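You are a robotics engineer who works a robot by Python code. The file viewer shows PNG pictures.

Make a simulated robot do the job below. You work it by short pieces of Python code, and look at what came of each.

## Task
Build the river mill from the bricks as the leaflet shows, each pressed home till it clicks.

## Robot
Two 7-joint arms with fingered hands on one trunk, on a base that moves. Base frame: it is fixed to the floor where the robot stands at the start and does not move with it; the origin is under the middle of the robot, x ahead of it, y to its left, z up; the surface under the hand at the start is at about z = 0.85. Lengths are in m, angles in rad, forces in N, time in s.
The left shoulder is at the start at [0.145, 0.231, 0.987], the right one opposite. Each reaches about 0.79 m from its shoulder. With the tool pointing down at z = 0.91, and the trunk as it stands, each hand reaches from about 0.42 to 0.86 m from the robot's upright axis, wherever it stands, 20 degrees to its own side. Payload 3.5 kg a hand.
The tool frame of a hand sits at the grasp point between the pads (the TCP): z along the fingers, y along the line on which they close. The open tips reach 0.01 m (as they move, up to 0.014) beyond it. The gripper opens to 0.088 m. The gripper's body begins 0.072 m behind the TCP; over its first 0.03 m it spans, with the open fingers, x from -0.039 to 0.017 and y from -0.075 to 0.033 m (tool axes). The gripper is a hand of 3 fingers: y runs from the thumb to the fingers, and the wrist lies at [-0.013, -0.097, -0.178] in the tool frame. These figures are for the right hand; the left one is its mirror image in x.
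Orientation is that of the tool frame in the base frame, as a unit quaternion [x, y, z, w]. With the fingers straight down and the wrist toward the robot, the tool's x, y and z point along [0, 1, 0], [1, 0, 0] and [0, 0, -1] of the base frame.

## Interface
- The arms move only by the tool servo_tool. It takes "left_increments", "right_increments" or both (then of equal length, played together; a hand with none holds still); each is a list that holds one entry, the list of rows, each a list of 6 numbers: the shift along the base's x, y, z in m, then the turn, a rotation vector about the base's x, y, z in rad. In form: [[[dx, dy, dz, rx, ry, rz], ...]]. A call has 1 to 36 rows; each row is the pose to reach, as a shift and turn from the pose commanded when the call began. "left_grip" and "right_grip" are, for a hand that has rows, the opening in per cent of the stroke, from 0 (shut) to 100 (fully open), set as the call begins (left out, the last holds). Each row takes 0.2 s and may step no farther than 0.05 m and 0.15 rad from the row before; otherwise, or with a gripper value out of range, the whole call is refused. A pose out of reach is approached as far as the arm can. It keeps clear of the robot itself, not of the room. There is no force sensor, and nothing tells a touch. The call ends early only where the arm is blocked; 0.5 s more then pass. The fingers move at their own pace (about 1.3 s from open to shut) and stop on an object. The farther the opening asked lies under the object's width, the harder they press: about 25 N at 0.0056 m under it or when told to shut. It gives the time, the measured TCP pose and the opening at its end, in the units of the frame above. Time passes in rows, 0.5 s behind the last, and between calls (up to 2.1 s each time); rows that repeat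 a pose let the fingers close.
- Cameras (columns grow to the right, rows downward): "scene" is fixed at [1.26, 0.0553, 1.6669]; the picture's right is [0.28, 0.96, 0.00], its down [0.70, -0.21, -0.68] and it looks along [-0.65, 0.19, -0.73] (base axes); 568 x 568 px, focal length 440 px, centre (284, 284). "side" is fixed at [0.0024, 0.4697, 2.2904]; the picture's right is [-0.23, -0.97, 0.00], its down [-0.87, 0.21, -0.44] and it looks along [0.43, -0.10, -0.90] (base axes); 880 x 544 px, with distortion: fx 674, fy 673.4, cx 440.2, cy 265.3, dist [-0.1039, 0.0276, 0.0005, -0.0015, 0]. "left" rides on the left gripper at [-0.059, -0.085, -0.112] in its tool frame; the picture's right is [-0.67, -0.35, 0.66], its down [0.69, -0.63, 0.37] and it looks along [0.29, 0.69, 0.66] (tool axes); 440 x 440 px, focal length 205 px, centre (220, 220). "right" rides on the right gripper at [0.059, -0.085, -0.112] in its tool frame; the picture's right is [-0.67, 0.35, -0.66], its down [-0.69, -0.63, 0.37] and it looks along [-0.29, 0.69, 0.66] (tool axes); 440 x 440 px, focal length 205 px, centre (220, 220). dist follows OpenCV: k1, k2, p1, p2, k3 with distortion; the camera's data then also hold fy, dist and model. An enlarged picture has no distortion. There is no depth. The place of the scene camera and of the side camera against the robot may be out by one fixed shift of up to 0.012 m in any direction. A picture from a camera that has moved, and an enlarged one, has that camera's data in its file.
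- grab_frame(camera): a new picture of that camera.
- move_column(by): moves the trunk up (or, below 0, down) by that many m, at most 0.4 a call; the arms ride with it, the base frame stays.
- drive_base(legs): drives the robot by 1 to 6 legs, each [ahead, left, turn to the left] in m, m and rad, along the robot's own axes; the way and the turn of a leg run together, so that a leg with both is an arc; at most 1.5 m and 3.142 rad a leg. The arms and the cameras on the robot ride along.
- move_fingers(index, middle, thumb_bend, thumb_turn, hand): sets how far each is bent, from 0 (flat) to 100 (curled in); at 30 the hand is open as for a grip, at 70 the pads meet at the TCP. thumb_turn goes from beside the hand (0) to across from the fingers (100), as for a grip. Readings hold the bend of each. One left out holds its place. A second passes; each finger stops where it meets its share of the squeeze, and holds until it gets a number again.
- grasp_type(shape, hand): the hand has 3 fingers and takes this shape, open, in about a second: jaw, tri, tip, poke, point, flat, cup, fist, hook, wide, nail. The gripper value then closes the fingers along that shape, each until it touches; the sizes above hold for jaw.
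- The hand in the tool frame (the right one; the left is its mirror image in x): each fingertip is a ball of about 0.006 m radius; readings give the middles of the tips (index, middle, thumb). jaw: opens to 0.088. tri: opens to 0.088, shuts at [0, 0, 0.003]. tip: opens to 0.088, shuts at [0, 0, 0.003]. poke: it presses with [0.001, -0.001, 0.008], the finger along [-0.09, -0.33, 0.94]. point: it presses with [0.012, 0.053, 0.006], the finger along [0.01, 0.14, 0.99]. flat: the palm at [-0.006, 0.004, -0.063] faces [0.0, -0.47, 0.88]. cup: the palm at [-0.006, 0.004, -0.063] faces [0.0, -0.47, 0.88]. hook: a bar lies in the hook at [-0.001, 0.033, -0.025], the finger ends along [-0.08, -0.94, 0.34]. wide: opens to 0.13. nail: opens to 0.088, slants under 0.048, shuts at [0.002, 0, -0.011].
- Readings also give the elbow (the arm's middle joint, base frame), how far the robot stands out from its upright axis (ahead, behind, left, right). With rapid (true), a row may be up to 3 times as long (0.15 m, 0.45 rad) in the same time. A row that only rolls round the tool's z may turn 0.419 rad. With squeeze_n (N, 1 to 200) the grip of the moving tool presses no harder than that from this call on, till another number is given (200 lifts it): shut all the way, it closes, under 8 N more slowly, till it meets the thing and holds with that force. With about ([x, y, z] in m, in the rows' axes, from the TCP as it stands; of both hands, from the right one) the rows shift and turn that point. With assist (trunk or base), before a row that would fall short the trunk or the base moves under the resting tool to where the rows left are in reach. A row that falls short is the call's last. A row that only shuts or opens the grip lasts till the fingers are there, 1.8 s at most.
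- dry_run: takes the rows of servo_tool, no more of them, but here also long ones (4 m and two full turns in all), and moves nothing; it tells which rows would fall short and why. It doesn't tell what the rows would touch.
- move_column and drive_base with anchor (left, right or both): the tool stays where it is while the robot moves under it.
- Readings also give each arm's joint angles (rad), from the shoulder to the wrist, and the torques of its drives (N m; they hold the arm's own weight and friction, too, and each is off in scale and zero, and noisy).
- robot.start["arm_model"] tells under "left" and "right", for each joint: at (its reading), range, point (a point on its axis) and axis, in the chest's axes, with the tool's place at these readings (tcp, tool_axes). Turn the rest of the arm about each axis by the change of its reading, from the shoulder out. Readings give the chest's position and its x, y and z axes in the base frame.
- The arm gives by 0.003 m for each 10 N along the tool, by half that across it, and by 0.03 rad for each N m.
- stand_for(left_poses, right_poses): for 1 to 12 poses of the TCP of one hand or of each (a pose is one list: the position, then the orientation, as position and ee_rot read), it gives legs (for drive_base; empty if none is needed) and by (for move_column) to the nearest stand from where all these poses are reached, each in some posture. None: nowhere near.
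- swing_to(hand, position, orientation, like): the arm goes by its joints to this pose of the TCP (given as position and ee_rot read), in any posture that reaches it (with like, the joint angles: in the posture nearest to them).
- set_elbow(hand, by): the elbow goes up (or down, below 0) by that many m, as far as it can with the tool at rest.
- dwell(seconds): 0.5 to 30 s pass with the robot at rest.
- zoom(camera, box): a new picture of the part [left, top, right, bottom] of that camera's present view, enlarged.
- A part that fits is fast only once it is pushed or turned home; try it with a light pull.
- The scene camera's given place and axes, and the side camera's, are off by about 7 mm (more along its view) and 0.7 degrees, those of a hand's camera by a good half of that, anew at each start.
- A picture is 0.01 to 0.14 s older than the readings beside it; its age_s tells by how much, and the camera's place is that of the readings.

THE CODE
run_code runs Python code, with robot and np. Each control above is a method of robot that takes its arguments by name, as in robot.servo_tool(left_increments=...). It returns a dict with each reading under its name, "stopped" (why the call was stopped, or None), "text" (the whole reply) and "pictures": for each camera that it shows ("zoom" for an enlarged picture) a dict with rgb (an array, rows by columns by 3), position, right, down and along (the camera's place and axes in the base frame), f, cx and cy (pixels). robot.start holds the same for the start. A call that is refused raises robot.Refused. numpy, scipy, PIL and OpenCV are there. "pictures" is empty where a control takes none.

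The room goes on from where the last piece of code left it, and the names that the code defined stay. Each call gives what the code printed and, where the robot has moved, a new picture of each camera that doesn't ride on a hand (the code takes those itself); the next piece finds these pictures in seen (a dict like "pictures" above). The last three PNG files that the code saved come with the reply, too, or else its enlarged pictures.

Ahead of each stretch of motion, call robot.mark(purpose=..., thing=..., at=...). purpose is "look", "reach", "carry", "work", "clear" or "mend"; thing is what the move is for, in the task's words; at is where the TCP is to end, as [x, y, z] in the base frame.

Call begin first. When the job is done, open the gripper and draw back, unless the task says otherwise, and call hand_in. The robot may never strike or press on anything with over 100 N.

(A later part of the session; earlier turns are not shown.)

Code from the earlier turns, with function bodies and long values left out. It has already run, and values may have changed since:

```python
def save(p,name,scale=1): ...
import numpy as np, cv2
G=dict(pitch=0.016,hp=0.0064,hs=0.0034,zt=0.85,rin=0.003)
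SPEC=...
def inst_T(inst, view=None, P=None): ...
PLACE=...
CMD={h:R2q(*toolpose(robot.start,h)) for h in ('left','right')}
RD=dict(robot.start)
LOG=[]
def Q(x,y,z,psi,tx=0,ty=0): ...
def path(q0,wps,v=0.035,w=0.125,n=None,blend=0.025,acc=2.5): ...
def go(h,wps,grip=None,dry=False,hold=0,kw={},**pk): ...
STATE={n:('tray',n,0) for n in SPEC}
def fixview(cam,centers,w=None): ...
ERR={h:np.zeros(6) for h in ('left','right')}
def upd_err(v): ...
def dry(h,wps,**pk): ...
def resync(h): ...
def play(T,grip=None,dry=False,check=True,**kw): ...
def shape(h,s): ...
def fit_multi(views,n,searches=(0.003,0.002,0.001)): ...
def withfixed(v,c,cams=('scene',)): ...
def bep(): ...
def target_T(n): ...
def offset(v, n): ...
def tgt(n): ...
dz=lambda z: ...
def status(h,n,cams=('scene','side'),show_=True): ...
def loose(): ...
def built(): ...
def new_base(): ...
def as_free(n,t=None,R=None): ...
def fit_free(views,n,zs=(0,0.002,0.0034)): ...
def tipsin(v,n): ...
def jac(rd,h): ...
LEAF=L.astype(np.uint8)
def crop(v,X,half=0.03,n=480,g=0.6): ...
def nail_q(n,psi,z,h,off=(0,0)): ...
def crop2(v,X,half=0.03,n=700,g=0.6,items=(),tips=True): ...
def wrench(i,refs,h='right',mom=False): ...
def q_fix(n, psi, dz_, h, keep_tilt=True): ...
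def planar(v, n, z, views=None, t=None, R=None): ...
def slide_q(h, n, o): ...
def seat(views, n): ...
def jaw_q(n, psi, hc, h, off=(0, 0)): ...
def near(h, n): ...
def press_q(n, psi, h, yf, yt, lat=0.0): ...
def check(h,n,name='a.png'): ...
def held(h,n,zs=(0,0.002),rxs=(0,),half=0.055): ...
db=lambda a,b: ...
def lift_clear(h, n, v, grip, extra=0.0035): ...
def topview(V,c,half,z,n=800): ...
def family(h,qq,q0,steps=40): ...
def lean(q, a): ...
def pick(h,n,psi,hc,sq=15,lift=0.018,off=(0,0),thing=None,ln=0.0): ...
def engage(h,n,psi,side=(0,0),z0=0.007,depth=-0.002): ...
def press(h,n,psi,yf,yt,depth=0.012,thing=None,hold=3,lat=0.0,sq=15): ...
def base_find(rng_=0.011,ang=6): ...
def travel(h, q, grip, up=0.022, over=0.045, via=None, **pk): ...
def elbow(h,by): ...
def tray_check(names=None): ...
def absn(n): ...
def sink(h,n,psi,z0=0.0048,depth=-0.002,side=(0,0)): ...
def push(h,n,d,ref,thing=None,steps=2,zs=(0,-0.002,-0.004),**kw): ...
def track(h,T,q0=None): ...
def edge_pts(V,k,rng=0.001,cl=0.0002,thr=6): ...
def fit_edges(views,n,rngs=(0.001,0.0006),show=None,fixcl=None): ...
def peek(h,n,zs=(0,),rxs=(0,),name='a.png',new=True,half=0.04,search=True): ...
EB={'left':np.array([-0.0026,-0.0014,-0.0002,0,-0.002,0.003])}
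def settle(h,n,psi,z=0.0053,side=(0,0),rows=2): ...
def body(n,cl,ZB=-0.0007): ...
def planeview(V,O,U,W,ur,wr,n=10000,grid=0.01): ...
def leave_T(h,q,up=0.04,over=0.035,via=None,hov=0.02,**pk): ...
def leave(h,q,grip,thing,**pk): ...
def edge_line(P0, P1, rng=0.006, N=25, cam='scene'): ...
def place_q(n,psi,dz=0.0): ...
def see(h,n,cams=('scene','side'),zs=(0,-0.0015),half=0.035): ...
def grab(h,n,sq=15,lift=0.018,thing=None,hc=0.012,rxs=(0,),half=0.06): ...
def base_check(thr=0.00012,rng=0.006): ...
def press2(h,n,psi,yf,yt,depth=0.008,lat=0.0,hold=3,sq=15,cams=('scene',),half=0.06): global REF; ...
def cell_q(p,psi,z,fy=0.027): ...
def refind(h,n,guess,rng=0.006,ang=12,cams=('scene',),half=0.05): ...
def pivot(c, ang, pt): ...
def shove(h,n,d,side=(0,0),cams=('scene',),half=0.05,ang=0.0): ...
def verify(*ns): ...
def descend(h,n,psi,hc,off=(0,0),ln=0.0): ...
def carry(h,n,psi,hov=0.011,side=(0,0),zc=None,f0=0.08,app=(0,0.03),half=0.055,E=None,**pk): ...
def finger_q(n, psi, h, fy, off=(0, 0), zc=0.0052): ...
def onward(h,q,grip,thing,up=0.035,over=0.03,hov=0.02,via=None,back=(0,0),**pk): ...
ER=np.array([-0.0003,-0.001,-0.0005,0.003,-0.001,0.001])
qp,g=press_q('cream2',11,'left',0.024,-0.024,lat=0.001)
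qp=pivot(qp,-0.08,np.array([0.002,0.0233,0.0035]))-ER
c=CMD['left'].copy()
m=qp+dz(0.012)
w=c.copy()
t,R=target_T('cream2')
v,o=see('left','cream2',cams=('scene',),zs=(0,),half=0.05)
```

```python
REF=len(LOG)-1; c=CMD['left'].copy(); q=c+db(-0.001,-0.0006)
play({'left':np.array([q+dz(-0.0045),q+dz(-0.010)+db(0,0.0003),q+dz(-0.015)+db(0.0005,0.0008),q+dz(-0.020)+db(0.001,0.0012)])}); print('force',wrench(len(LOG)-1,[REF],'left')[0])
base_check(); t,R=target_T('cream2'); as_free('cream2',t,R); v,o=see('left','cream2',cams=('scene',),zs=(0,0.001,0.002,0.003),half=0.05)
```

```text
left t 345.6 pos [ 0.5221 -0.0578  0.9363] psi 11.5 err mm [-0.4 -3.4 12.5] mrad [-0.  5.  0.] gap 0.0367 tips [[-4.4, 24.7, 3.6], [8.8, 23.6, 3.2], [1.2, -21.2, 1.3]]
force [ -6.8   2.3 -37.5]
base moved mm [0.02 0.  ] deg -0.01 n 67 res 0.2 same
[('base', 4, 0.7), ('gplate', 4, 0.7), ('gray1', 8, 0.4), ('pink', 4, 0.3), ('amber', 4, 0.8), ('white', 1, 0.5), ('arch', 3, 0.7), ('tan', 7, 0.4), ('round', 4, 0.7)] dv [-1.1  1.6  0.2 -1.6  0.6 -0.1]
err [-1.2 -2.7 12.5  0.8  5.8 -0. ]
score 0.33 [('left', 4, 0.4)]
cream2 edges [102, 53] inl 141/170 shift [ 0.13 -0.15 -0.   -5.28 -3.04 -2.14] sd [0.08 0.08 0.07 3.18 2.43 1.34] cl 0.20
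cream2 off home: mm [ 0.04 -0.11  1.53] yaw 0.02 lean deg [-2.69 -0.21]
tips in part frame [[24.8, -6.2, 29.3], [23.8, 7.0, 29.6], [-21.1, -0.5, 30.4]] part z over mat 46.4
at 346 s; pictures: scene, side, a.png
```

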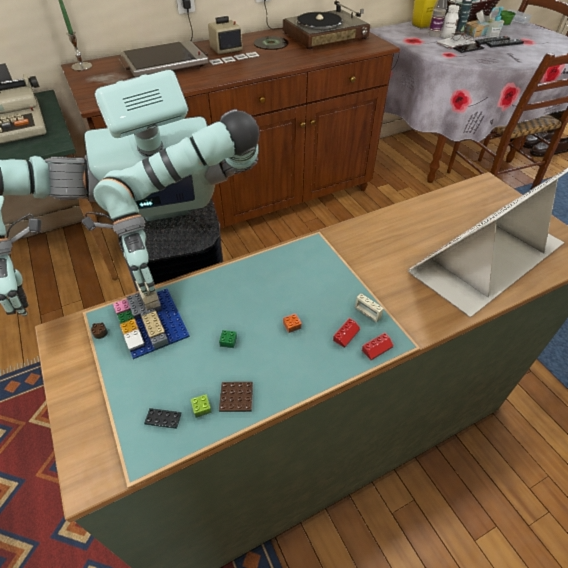

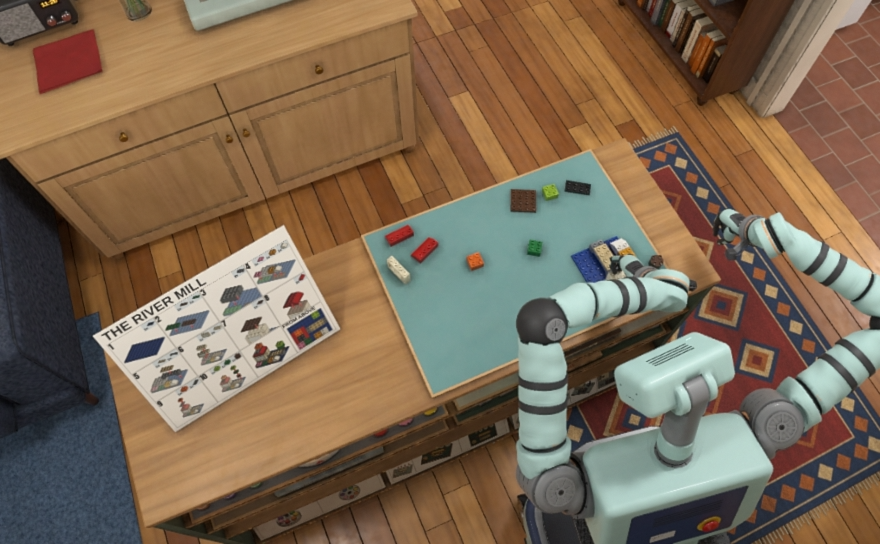

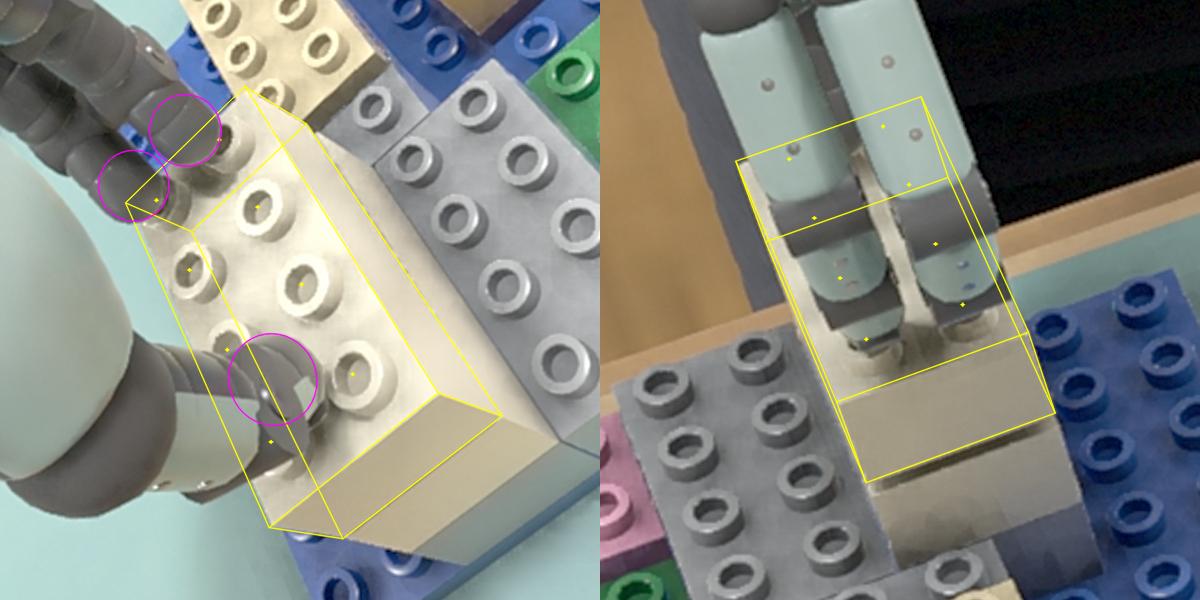

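```python
c=CMD['left'].copy(); q=pivot(c,0.085,np.array([0.001,-0.022,0.007]))+dz(0.002)+db(0.002,0)
play({'left':np.array([c+(q-c)*0.4+dz(0.001),c+(q-c)*0.75+dz(0.0005),q])}); print('force',wrench(len(LOG)-1,[REF],'left')[0])
base_check(); t,R=target_T('cream2'); as_free('cream2',t,R); v,o=see('left','cream2',cams=('scene',),zs=(0,0.001,0.002),half=0.05)
```

```text
left t 346.7 pos [ 0.5256 -0.0564  0.9358] psi 11.4 err mm [ 0.5 -2.6 11.8] mrad [ -4. -10.  -3.] gap 0.0325 tips [[-4.8, 22.9, 2.6], [8.6, 22.1, 3.1], [0.1, -23.9, 2.9]]
force [ -8.8   7.6 -32.7]
base moved mm [-0.02  0.02] deg -0.01 n 68 res 0.2 same
[('base', 3, 1.0), ('gplate', 4, 0.6), ('bplate', 1, 4.3), ('gray1', 8, 0.4), ('pink', 4, 0.4), ('amber', 4, 0.8), ('white', 2, 0.4), ('arch', 3, 0.8), ('tan', 7, 0.5), ('round', 4, 0.5)] dv [-2.5  0.5 -0.8 -1.5  2.4  1.5]
err [ 0.5 -1.8 11.9 -4.8 -7.4 -3. ]
score 0.43 [('left', 4, 0.2)]
cream2 edges [93, 49] inl 133/157 shift [-0.26 -0.23  0.21 -2.07  6.56  0.55] sd [0.07 0.07 0.09 2.88 2.38 1.22] cl 0.20
cream2 off home: mm [-0.1  -0.08  0.13] yaw 0.05 lean deg [ 0.17 -0.28]
tips in part frame [[26.0, -6.0, 30.7], [25.2, 7.4, 30.0], [-20.8, -0.9, 30.2]] part z over mat 45.0
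at 347 s; pictures: scene, side, a.png
```

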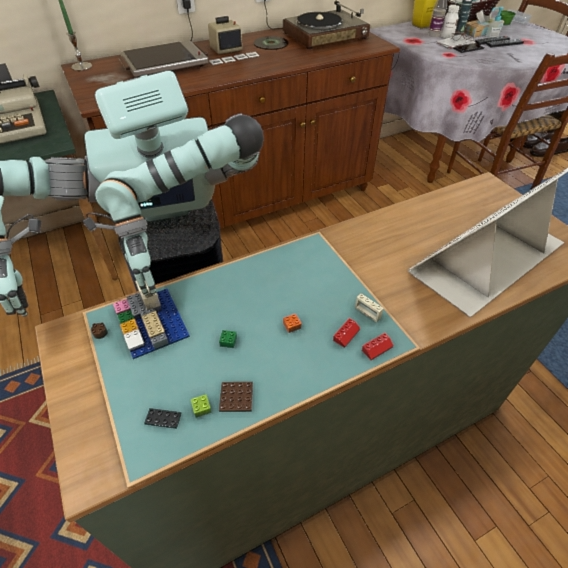

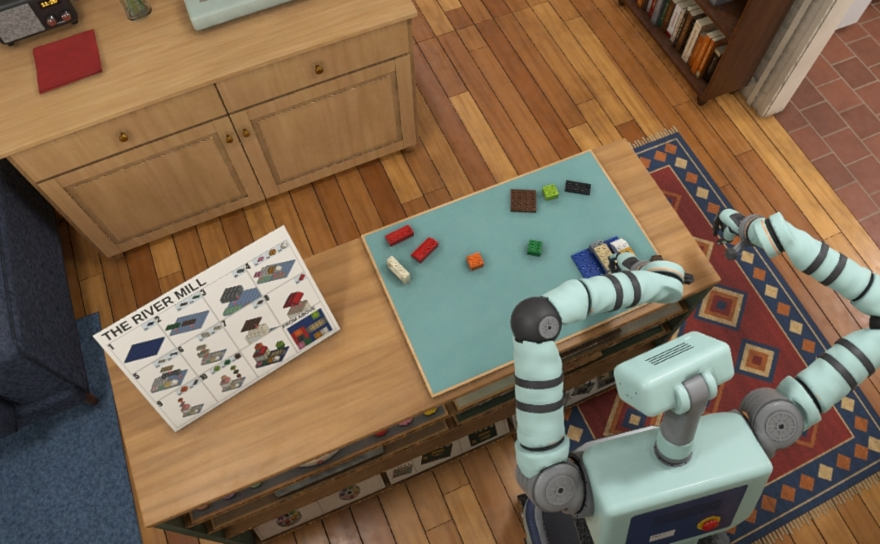

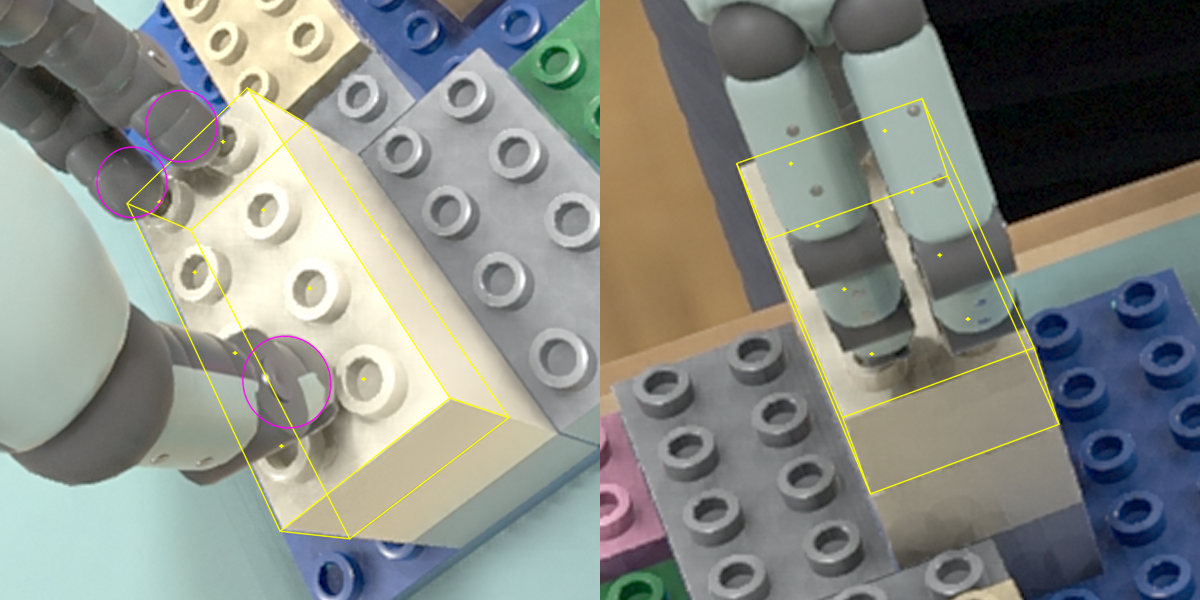

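```python
t,R=target_T('cream2'); ims=[crop(v,t+R@[-0.032,-0.010,0],0.016,600,1.0),crop(v['vv'][1],t+R@[0.032,0,0],0.022,600,0.8)]
tw,Rw=inst_T(STATE['window']); V2=fixview('scene',[tw+[0,0,0.02]]); print(Rw.round(2))
ims.append(cv2.resize(planeview(V2,tw-Rw[:,1]*0.008,Rw[:,0],Rw[:,2],(-0.04,0.04),(0.06,-0.02),n=7500,grid=0.01),(600,600)))
save(np.hstack(ims),'a.png')
```

```text
[[ 0.87 -0.49  0.  ]
 [ 0.49  0.87  0.  ]
 [ 0.    0.    1.  ]]
at 347 s; pictures: a.png
```

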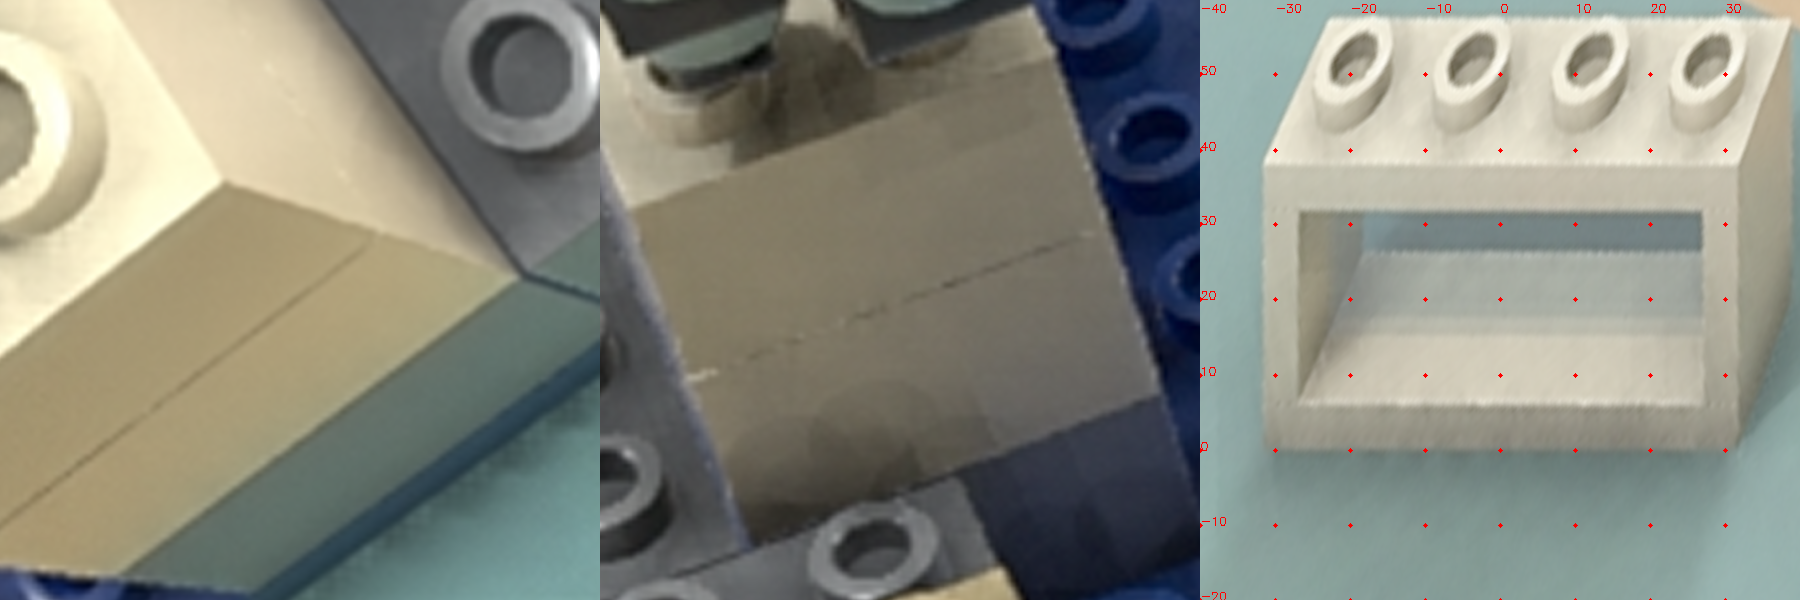

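```python
c=CMD['left'].copy(); qw=jaw_q('window',-61,0.0355,'left')-np.array([0.0005,-0.002,-0.0012,0.004,0,0.002])
for dps,ln in ((0,0),(0,0.05),(5,0),(90,0)):
    q=qw.copy(); q[5]+=np.radians(dps); q=lean(q,ln); w=[c+dz(0.03),q+dz(0.04),q+dz(0.02),q]; tr=track('left',path(c,w,n=30)); print(dps,ln,dry('left',w,n=30)[:120],tr[-1][0].round(2),tr[-1][1].round(2),round(min(m for _,e,m,j in tr),2))
```

```text
0 0 ok [ 1.91  1.03 -1.34  0.19  2.92 -2.01 -0.74] [0.41 0.36 1.03] -1.09
0 0.05 ok [ 1.95  1.   -1.57  0.15  3.08 -2.02 -0.75] [0.4  0.39 1.04] -0.23
5 0 ok [ 1.84  1.18 -1.2   0.51  2.73 -1.82 -0.62] [0.38 0.42 1.03] 0.11
90 0 ok [ 2.12  1.45 -1.72  1.38  1.76 -1.31  1.34] [0.32 0.46 1.08] 0.37
at 347 s; pictures: scene, side
```

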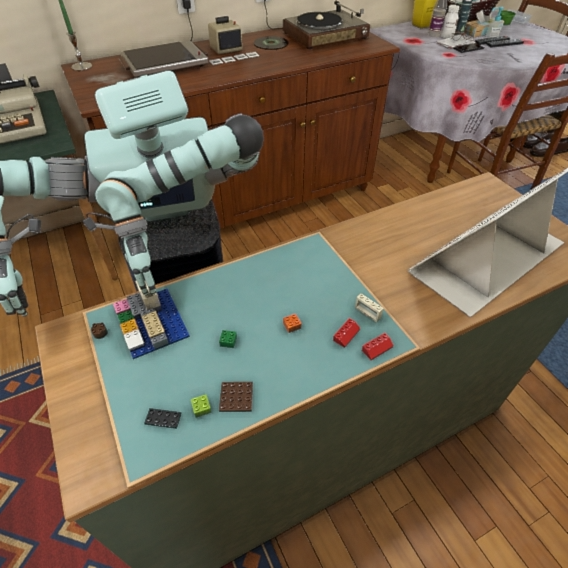

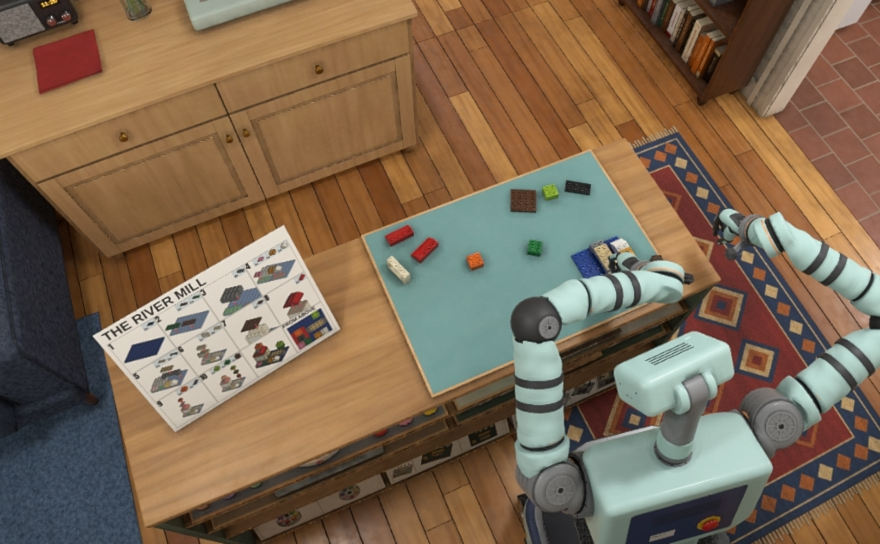

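```python
c=CMD['left'].copy(); q=pivot(c,-0.03,np.array([0.001,0.0,0.005]))+db(-0.001,0)
play({'left':np.array([q])}); print('force',wrench(len(LOG)-1,[REF],'left')[0])
STATE['cream2']=('on','cream2',bep())
def tip_q(n,psi,hc,h,off=(0,0)):
    t,R=inst_T(STATE[n]); yaw=np.degrees(np.arctan2(R[1,0],R[0,0])); ps=yaw+90*np.round((psi-yaw)/90)
    return Q(*(t+R@[off[0],off[1],hc+0.003]),ps)
def onward(h,q,grip,thing,up=0.035,over=0.03,hov=0.02,via=None,back=(0,0),**pk):
    # off a press: unload and rise with the fingers as they are, then open on the way
    c0=CMD[h].copy(); c=c0+db(*back); T=path(c,[c+dz(up)]+(via or [])+[q+dz(hov+over),q+dz(hov)],blend=0.015,**pk); T=np.vstack([c0+db(*back)*0.7+dz(0.006),c+dz(0.014),T[np.argmax(T[:,2]>c[2]+0.021):]]); tr=track(h,T)
    print('rows',len(T),'elbow min %.2f'%min(e[2] for _,e,m,j in tr),'margin %.2f'%min(m for _,e,m,j in tr)); robot.mark(purpose='reach',thing=thing,at=[float(x) for x in q[:3]])
    if grip is None: play({h:T})
    else: play({h:T},dry=True); play({h:T[:4]}); play({h:T[4:]},{h:grip})
    print(RD[h+'_elbow'])
q=tip_q('window',29,0.018,'left')-np.array([0.0005,-0.002,-0.0012,0.004,0,0.002])
onward('left',q,None,'window',up=0.035,over=0.02,hov=0.040,back=(-0.0015,-0.001))
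shape('left','tip'); verify('cream2','cream1'); v=near('left','window')
```

```text
left t 347.4 pos [ 0.5243 -0.0547  0.935 ] psi 11.8 err mm [ 0.4 -0.6 11. ] mrad [-3.  6.  5.] gap 0.0371 tips [[-5.2, 25.2, 3.4], [10.2, 24.5, 2.7], [-0.2, -22.3, 2.3]]
force [ -8.4   7.2 -30.3]
rows 20 elbow min 1.09 margin 0.35
left t 352.4 pos [0.6864 0.4249 0.9202] psi 28.8 err mm [-0.4 -1.6  0.3] mrad [ 2.  1. -3.] gap 0.0327 tips [[-4.6, 24.2, 3.3], [9.5, 23.5, 3.9], [-0.1, -23.9, 3.3]]
[0.3133, 0.4569, 1.0888]
left t 353.3 pos [0.6863 0.425  0.9201] psi 28.8 err mm [-0.5 -1.5  0.2] mrad [ 2.  1. -3.] gap 0.0823 tips [[-1.2, 48.9, 1.5], [7.9, -3.7, -35.8], [0.7, -49.9, 0.3]]
base moved mm [-0.09  0.03] deg 0.01 n 75 res 0.3 same
cream2 seat: z -0.03 +- 0.04 lean [0.26 0.01] res [0.3 0.1 0.3 0.1 0.1 0.4 0.5 0.2 0.5 0.1 0.2 0.1 0.3 0.  0.6 0.3]
cream1 seat: z 3.52 +- 0.26 lean [-1.75  1.08] res [1.5 2.9 1.3 3.8]
[('red1', 4, 0.2), ('red2', 4, 0.1)] dv [ 0.3 -0.  -0.2 -0.4 -0.1  1.2]
err [ 0.9 -2.2 -0.5  2.5  2.2 -2. ]
window coarse [1.361 0.    0.    0.   ] [('left', 4, np.float64(0.9)), ('scene', 4, np.float64(1.0))] [0.6872 0.4246 0.505 ]
moved [-0.1  0.1 -2.7]
tips in part frame [[49.2, -1.7, 60.1], [-3.3, 7.5, 97.5], [-49.6, 0.3, 61.6]] part z over mat 0.0
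at 353 s; pictures: scene, side, a.png
```

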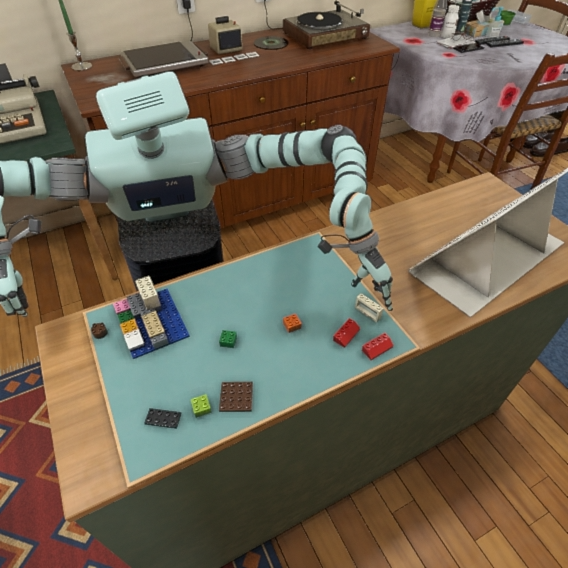

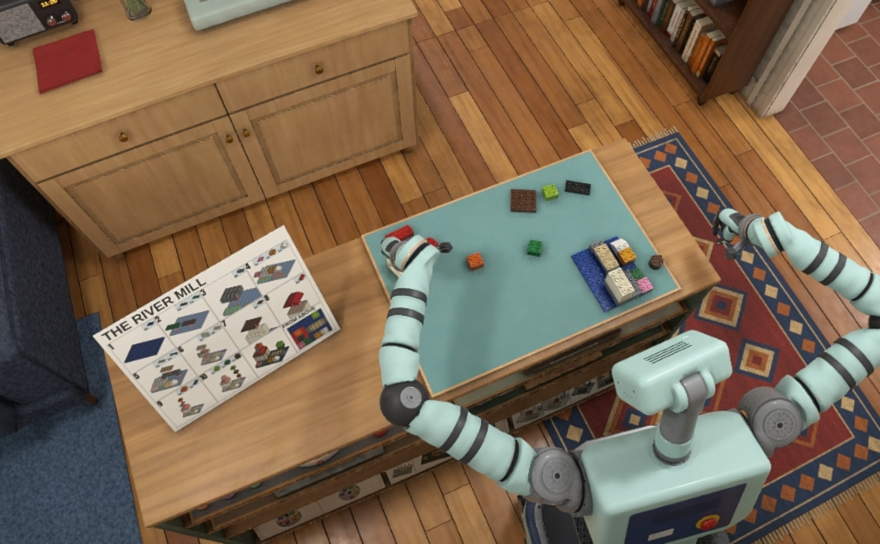

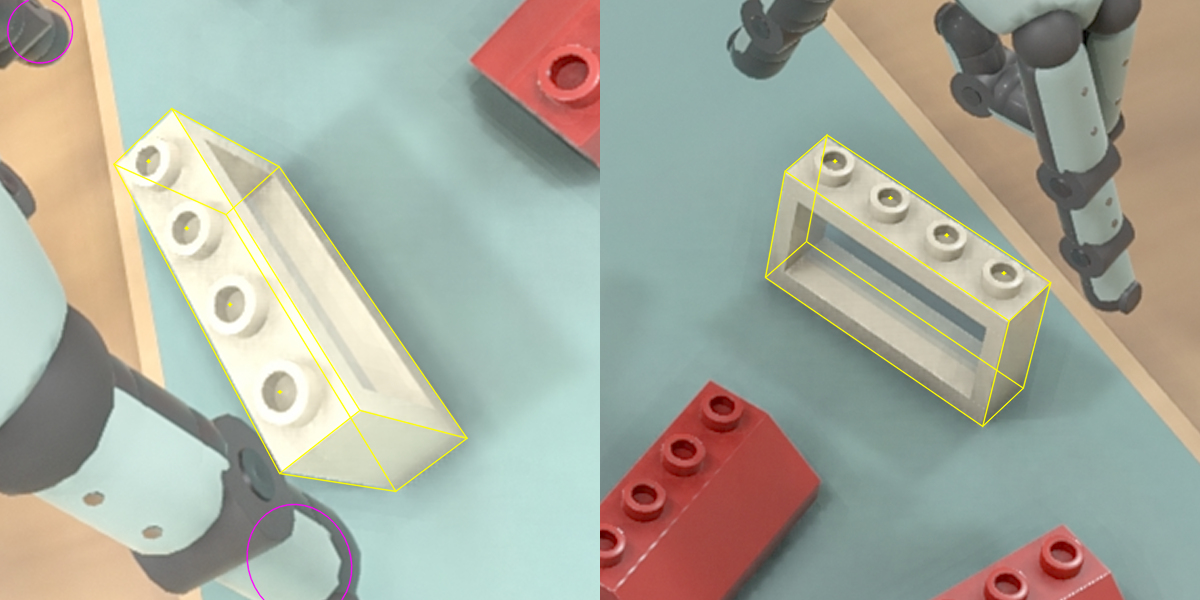

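```python
q=tip_q('window',29,0.029,'left',(0.0003,0.0003))-ERR['left']; c=CMD['left'].copy(); m=q.copy(); m[2]=q[2]+0.7*(c[2]-q[2]); go('left',[m,q],n=4,blend=0,grip=88)
v=grab('left','window',sq=15,thing='window',lift=0.02,hc=0.029,half=0.06); print(inst_T(STATE['window'],v)[1].round(3))
```

```text
left t 354.5 pos [0.6856 0.4246 0.8892] psi 28.8 err mm [-0.8 -2.6 -1. ] mrad [ 2.  5. -4.] gap 0.0746 tips [[-0.5, 44.5, 2.8], [7.7, -3.1, -40.1], [0.0, -44.8, 2.5]]
left t 356.0 pos [0.6857 0.4245 0.8893] psi 28.8 err mm [-0.7 -2.7 -0.9] mrad [ 1.  3. -4.] gap 0.0591 tips [[-0.9, 33.0, 3.4], [7.5, -3.4, -45.2], [0.2, -36.3, 3.6]]
[('red1', 4, 0.3), ('red2', 4, 0.2)] dv [-0.8 -0.1  0.3 -0.2 -0.1  0.4]
left t 357.1 pos [0.6871 0.4256 0.9097] psi 28.8 err mm [ 0.7 -1.6 -0.5] mrad [-1.  4. -4.] gap 0.0578 tips [[-0.9, 33.0, 3.4], [7.3, -1.8, -48.1], [0.2, -36.3, 3.6]]
[('red1', 4, 0.2), ('red2', 4, 0.3)] dv [-0.2 -0.4 -1.2 -0.2  0.9 -0.2]
err [ 0.6 -2.8 -0.7  0.3  4.2 -3. ]
search [ 8.49e-01 -3.00e-04  0.00e+00  0.00e+00] [0 0 0 0 0 0]
window in hand [('left', 3, 1.6), ('scene', 4, 1.0)] t [-0.36 -0.61 30.7 ] rot deg [0.42 0.16 0.5 ] sd [6.42 0.19 0.07] [0.24 8.79 0.18]
window edges [104, 111] inl 227/236 shift [ 0.36  0.16 -0.09 -4.63  7.91  2.28] sd [0.04 0.06 0.06 1.65 1.31 1.01] cl 0.30
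tips in part frame [[33.5, -0.3, 27.2], [-1.4, 8.1, 78.6], [-35.9, 0.1, 27.0]] part z over mat 21.1
[[ 0.88  -0.474  0.007]
 [ 0.474  0.88  -0.007]
 [-0.003  0.009  1.   ]]
at 357 s; pictures: scene, side, a.png
```

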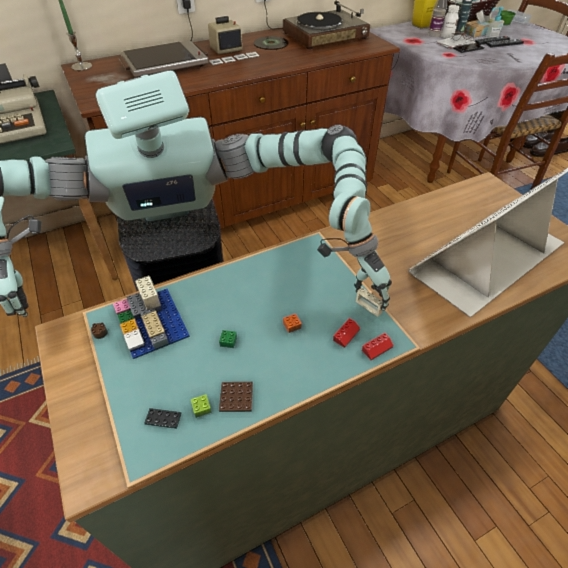

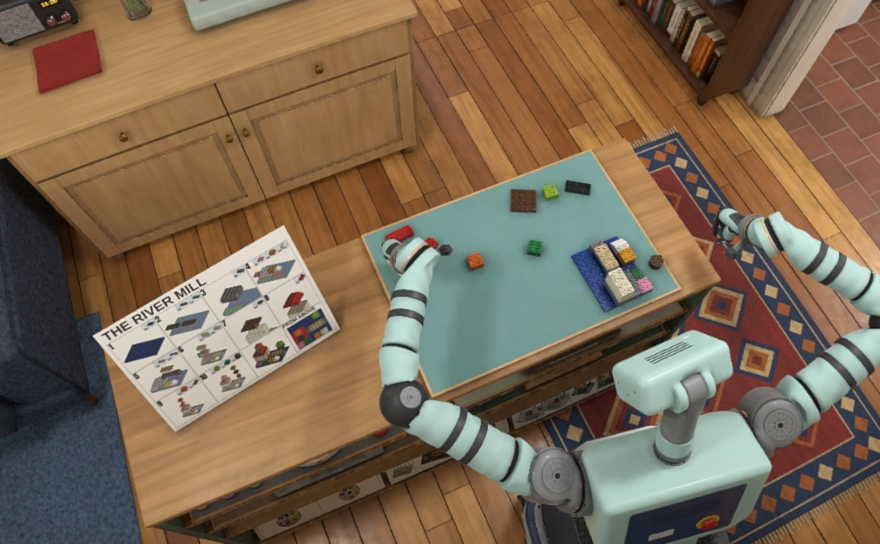

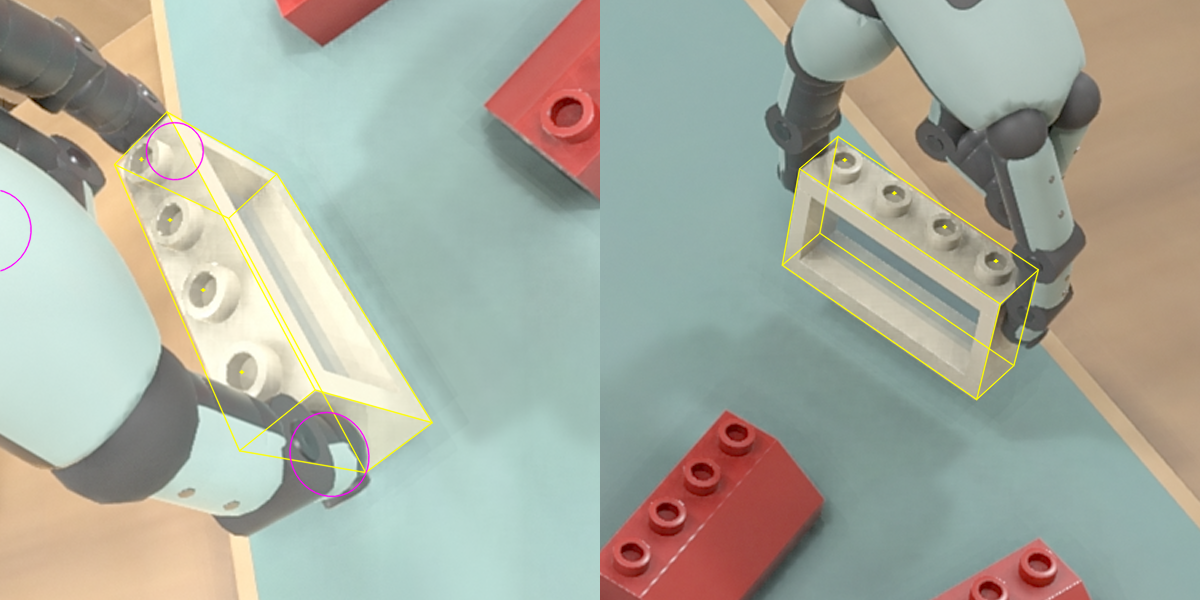

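```python
import inspect
print(SPEC); print(PLACE); print(STATE); print(CMD); print(ERR); print(EB); print(G)
print(type(LEAF), getattr(LEAF,'shape',None))
p=robot.grab_frame(camera='scene')['pictures']['scene']; save(p,'b.png',2)
try:
    save(LEAF,'c.png')
except Exception as e: print(e)
```

```text
{'base': (10, 8, 1, 'box'), 'gplate': (4, 2, 1, 'box'), 'bplate': (4, 2, 1, 'box'), 'gray1': (4, 2, 3, 'box'), 'gray2': (4, 2, 3, 'box'), 'pink': (2, 2, 1, 'box'), 'amber': (2, 2, 3, 'box'), 'white': (2, 2, 3, 'slope'), 'arch': (6, 2, 3, 'arch'), 'tan': (4, 2, 1, 'box'), 'window': (4, 1, 6, 'box'), 'cream1': (4, 2, 3, 'box'), 'cream2': (4, 2, 3, 'box'), 'big': (4, 4, 1, 'box'), 'red1': (4, 2, 3, 'slope'), 'red2': (4, 2, 3, 'slope'), 'black': (4, 2, 1, 'box'), 'orange': (2, 2, 3, 'box'), 'lime': (2, 2, 3, 'box'), 'green': (2, 2, 3, 'box'), 'round': (2, 2, 3, 'round')}
{'gplate': (-3, -3, 0, 0), 'bplate': (2, -3, 0, 0), 'gray1': (-3, -1, 0, 0), 'gray2': (-3, 1, 0, 0), 'pink': (-4, -3, 1, 0), 'amber': (1, -3, 1, 0), 'white': (3, -3, 1, 1.5707963267948966), 'arch': (2, 0, 0, 0), 'tan': (2, 0, 3, 0), 'window': (-3, -1.5, 3, 0), 'cream1': (-3, 1, 3, 0), 'cream2': (-3, 1, 6, 0), 'big': (-3, 0, 9, 0), 'red1': (-4, 0, 10, -1.5707963267948966), 'red2': (-2, 0, 10, 1.5707963267948966), 'black': (-3, 0, 13, 1.5707963267948966), 'orange': (-3, 1, 14, 0), 'round': (3, 3, 0, 0), 'green': (3, 3, 3, 0), 'lime': (3, 3, 6, 0)}
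{'base': ('tray', 'base', 57), 'gplate': ('on', 'gplate', 57), 'bplate': ('on', 'bplate', 57), 'gray1': ('on', 'gray1', 57), 'gray2': ('on', 'gray2', 57), 'pink': ('on', 'pink', 57), 'amber': ('on', 'amber', 57), 'white': ('on', 'white', 57), 'arch': ('on', 'arch', 57), 'tan': ('on', 'tan', 57), 'window': ('hand', 'window', 2), 'cream1': ('on', 'cream1', 57), 'cream2': ('on', 'cream2', 57), 'big': ('tray', 'big', 0), 'red1': ('tray', 'red1', 0), 'red2': ('tray', 'red2', 0), 'black': ('tray', 'black', 0), 'orange': ('tray', 'orange', 0), 'lime': ('tray', 'lime', 0), 'green': ('tray', 'green', 0), 'round': ('tray', 'round', 1)}
{'left': array([ 0.68641472,  0.42716982,  0.9101898 , -0.00247674, -0.0021846 ,
        0.50703559]), 'right': array([ 5.60000000e-01, -2.90000000e-01,  9.70000000e-01, -4.12320734e-21,
       -3.93625059e-21,  7.40663563e-20])}
{'left': array([ 0.00056629, -0.00280958, -0.00071387,  0.0002897 ,  0.00423805,
       -0.00304869]), 'right': array([-0.00120951,  0.00050717, -0.00021552,  0.00855648, -0.00704613,
        0.00045262])}
{'left': array([-0.0018, -0.0012, -0.001 , -0.002 , -0.004 ,  0.003 ])}
{'pitch': np.float64(0.015980763367464356), 'hp': np.float64(0.006410274804197946), 'hs': np.float64(0.003400271681757957), 'zt': np.float64(0.857716817599671), 'rin': 0.00287}
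<class 'numpy.ndarray'> (1600, 2400, 3)
at 357 s; pictures: b.png
```

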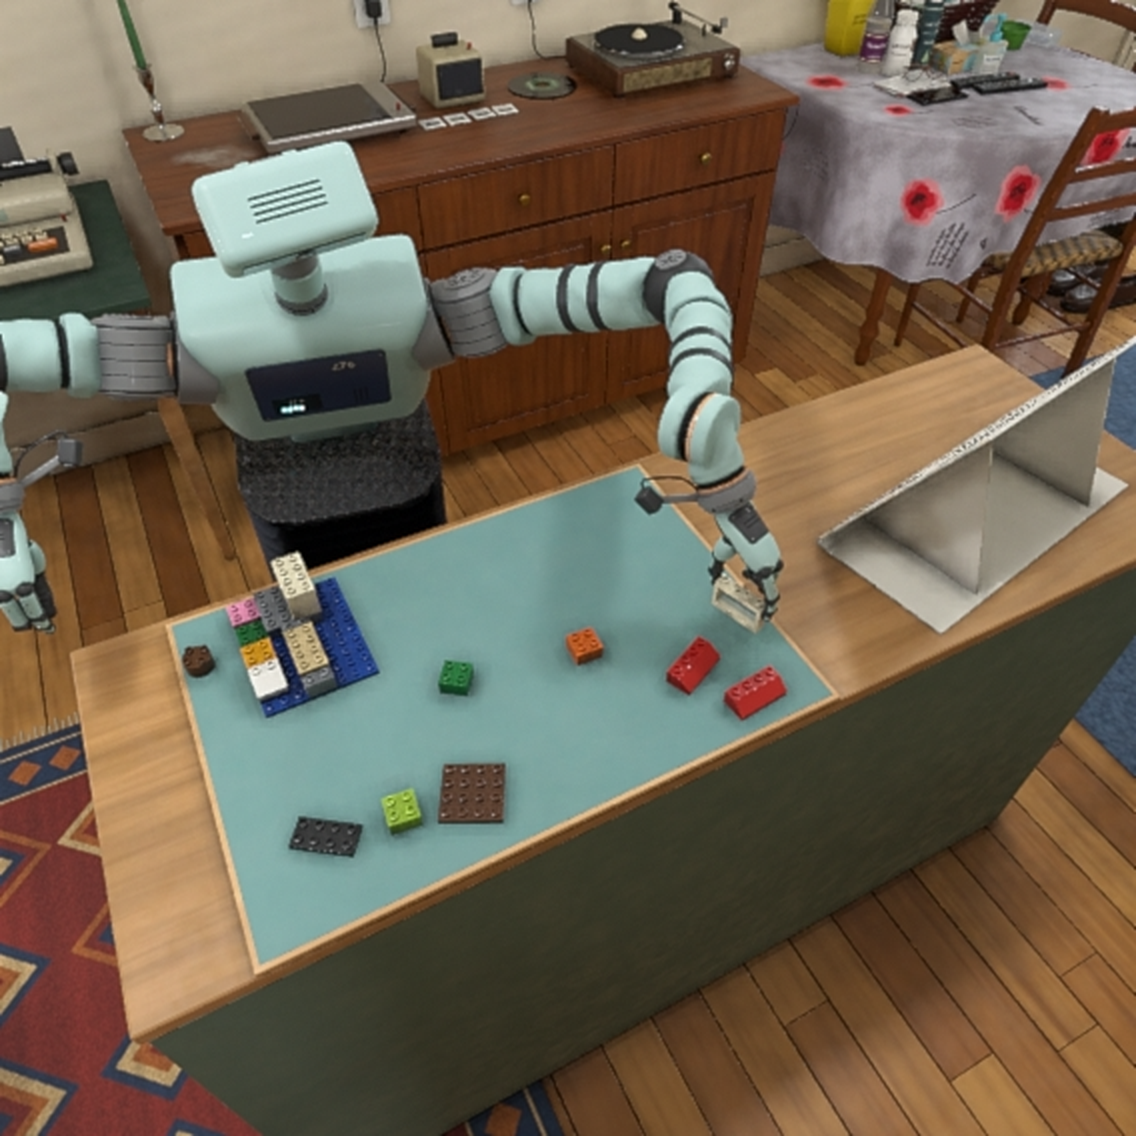

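```python
save(LEAF,'c.png',0.6)
```

```text
at 357 s; pictures: c.png
```

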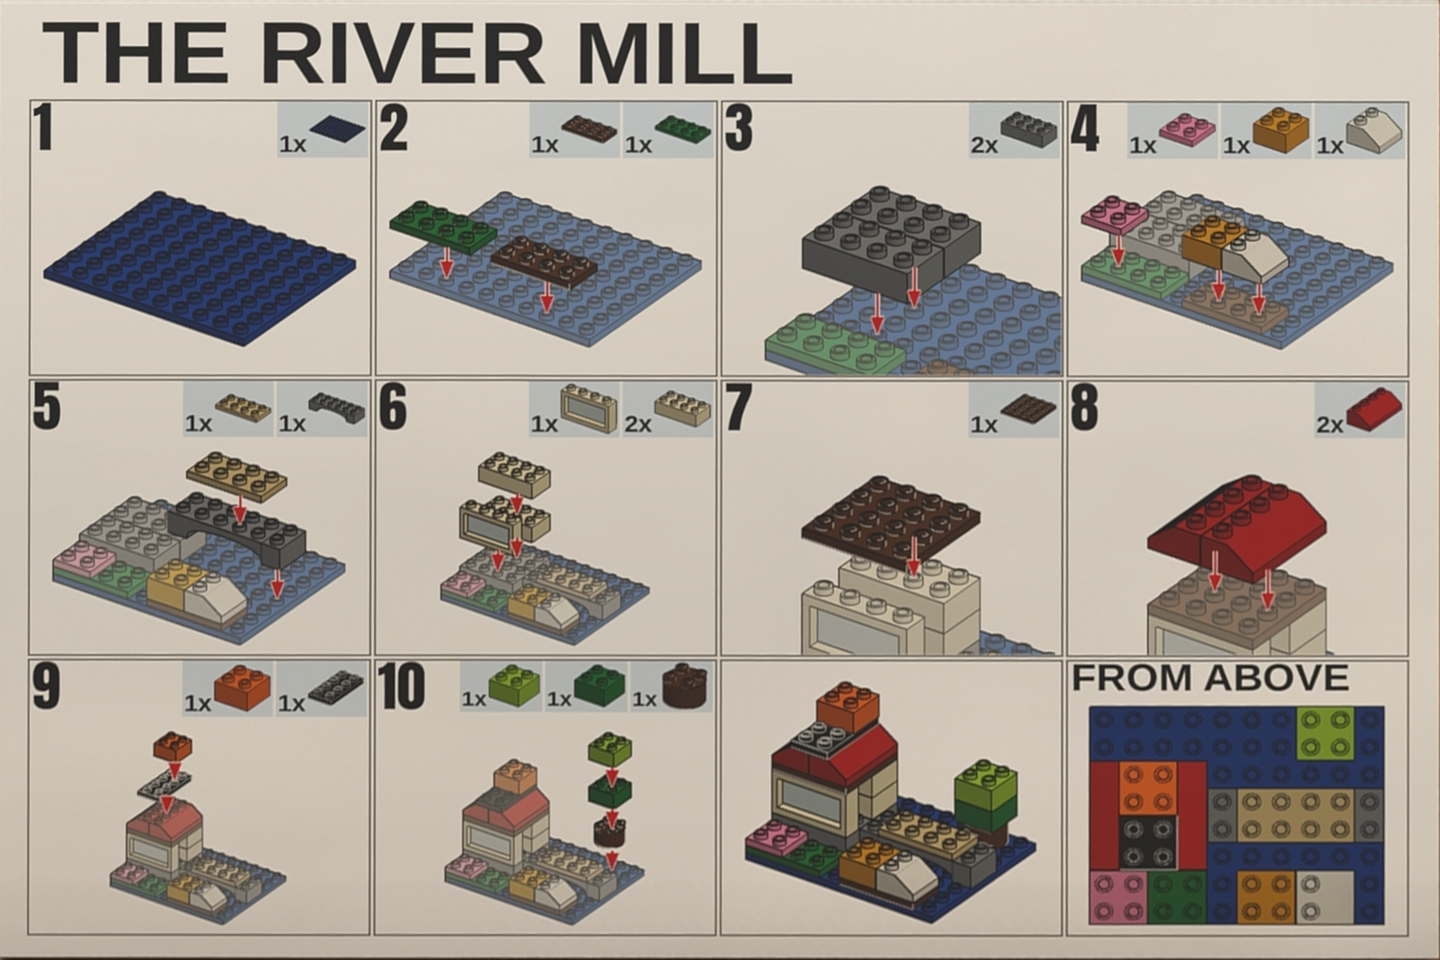

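```python
h='left'; n='window'
E=np.array([-0.0003,-0.001,-0.0005,0.003,-0.001,0.001])
q=place_q(n,11,0.011)-E; c=CMD[h].copy(); zc=0.974
a_=c+(q-c)*0.1; a_[2]=c[2]+0.04; m_=c+(q-c)*0.6; m_[2]=zc; b_=q.copy(); b_[2]=zc
T=path(c,[a_,m_,b_,q+dz(0.005),q],blend=0.015); tr=track(h,T)
print('rows',len(T),'elbow min %.2f'%min(e[2] for _,e,m,j in tr),'margin %.2f'%min(m for _,e,m,j in tr))
Rb=inst_T(STATE['base'])[1]
print(np.c_[((T[:,:3]-q[:3])@Rb*1e3).round(1),(T[:,2]-0.030-G['zt'])*1e3].round(1)[-12:])
play({h:T},dry=True)
```

```text
rows 20 elbow min 1.09 margin 0.35
[[134.8 251.3  42.5  80.3]
 [118.8 221.4  45.5  83.3]
 [102.7 191.5  48.3  86.1]
 [ 86.6 161.5  48.5  86.3]
 [ 70.5 131.4  48.5  86.3]
 [ 54.4 101.4  48.5  86.3]
 [ 38.3  71.4  48.5  86.3]
 [ 22.2  41.3  48.5  86.3]
 [  6.1  11.3  48.5  86.3]
 [ -0.   -0.   27.3  65. ]
 [ -0.   -0.    6.8  44.6]
 [ -0.   -0.    0.   37.8]]
DRY 20 ok
at 357 s; pictures: scene, side
```

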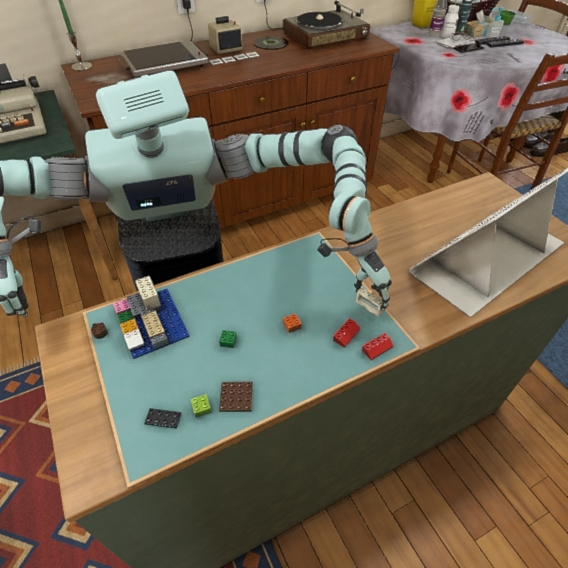

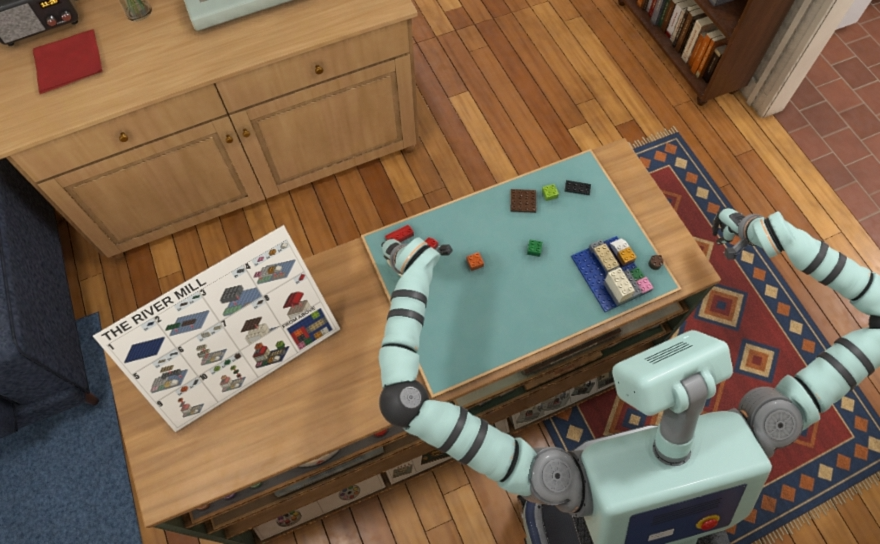

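```python
robot.mark(purpose='carry',thing='window',at=[float(x) for x in place_q(n,11,0)[:3]])
b2=b_+dz(-0.003)
T=np.vstack([path(c,[a_,m_,b2],blend=0.015),path(b2,[q],v=0.025,acc=1.5)])
print(np.c_[((T[:,:3]-q[:3])@Rb*1e3).round(1),(T[:,2]-0.030-G['zt'])*1e3].round(1)[-9:])
play({h:T}); print(RD[h+'_elbow']); base_check(); v,o=held(h,n,half=0.06)
```

```text
[[44.  82.  46.8 84.6]
 [28.3 52.7 46.4 84.1]
 [12.6 23.4 45.9 83.7]
 [ 3.1  5.9 45.6 83.4]
 [ 0.  -0.  45.5 83.3]
 [ 0.   0.  37.9 75.7]
 [ 0.   0.  21.7 59.4]
 [ 0.   0.   5.4 43.2]
 [ 0.   0.   0.  37.8]]
left t 362.8 pos [ 0.5322 -0.093   0.9242] psi 12.3 err mm [ 1.2 -0.3 -1.3] mrad [2. 3. 5.] gap 0.0596 tips [[-0.1, 33.7, 3.4], [7.3, -1.8, -48.1], [0.2, -36.3, 3.6]]
[0.3826, 0.1614, 1.165]
base moved mm [-0.11  0.04] deg 0.00 n 72 res 0.3 same
[('base', 3, 0.5), ('gplate', 4, 0.6), ('pink', 4, 0.5), ('amber', 4, 0.4), ('arch', 1, 0.6), ('tan', 1, 0.2), ('cream2', 1, 1.1)] dv [ 0.7  1.6 -0.8 -1.9  0.7  0.3]
err [ 1.5 -1.3 -1.8  2.4  4.   5.6]
search [0.5649 0.0012 0.0009 0.    ] [0.    0.    0.002 0.    0.    0.   ]
window in hand [('left', 3, 0.0)] t [ 0.16  0.05 31.31] rot deg [-0.27  0.46  0.81] sd [6.46 3.36 2.39] [2.08 8.82 1.13]
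window edges [104, 54] inl 145/171 shift [ 0.21 -0.43 -0.21  5.41  9.79  1.93] sd [0.05 0.1  0.13 1.8  1.29 1.11] cl 0.20
tips in part frame [[34.1, 0.5, 27.6], [-1.4, 8.3, 79.1], [-35.9, -0.2, 27.6]] part z over mat 34.8
window off home: mm [ 1.64 -0.32  9.18] yaw -0.03 lean deg [ 0.18 -0.43]
at 363 s; pictures: scene, side, a.png
```

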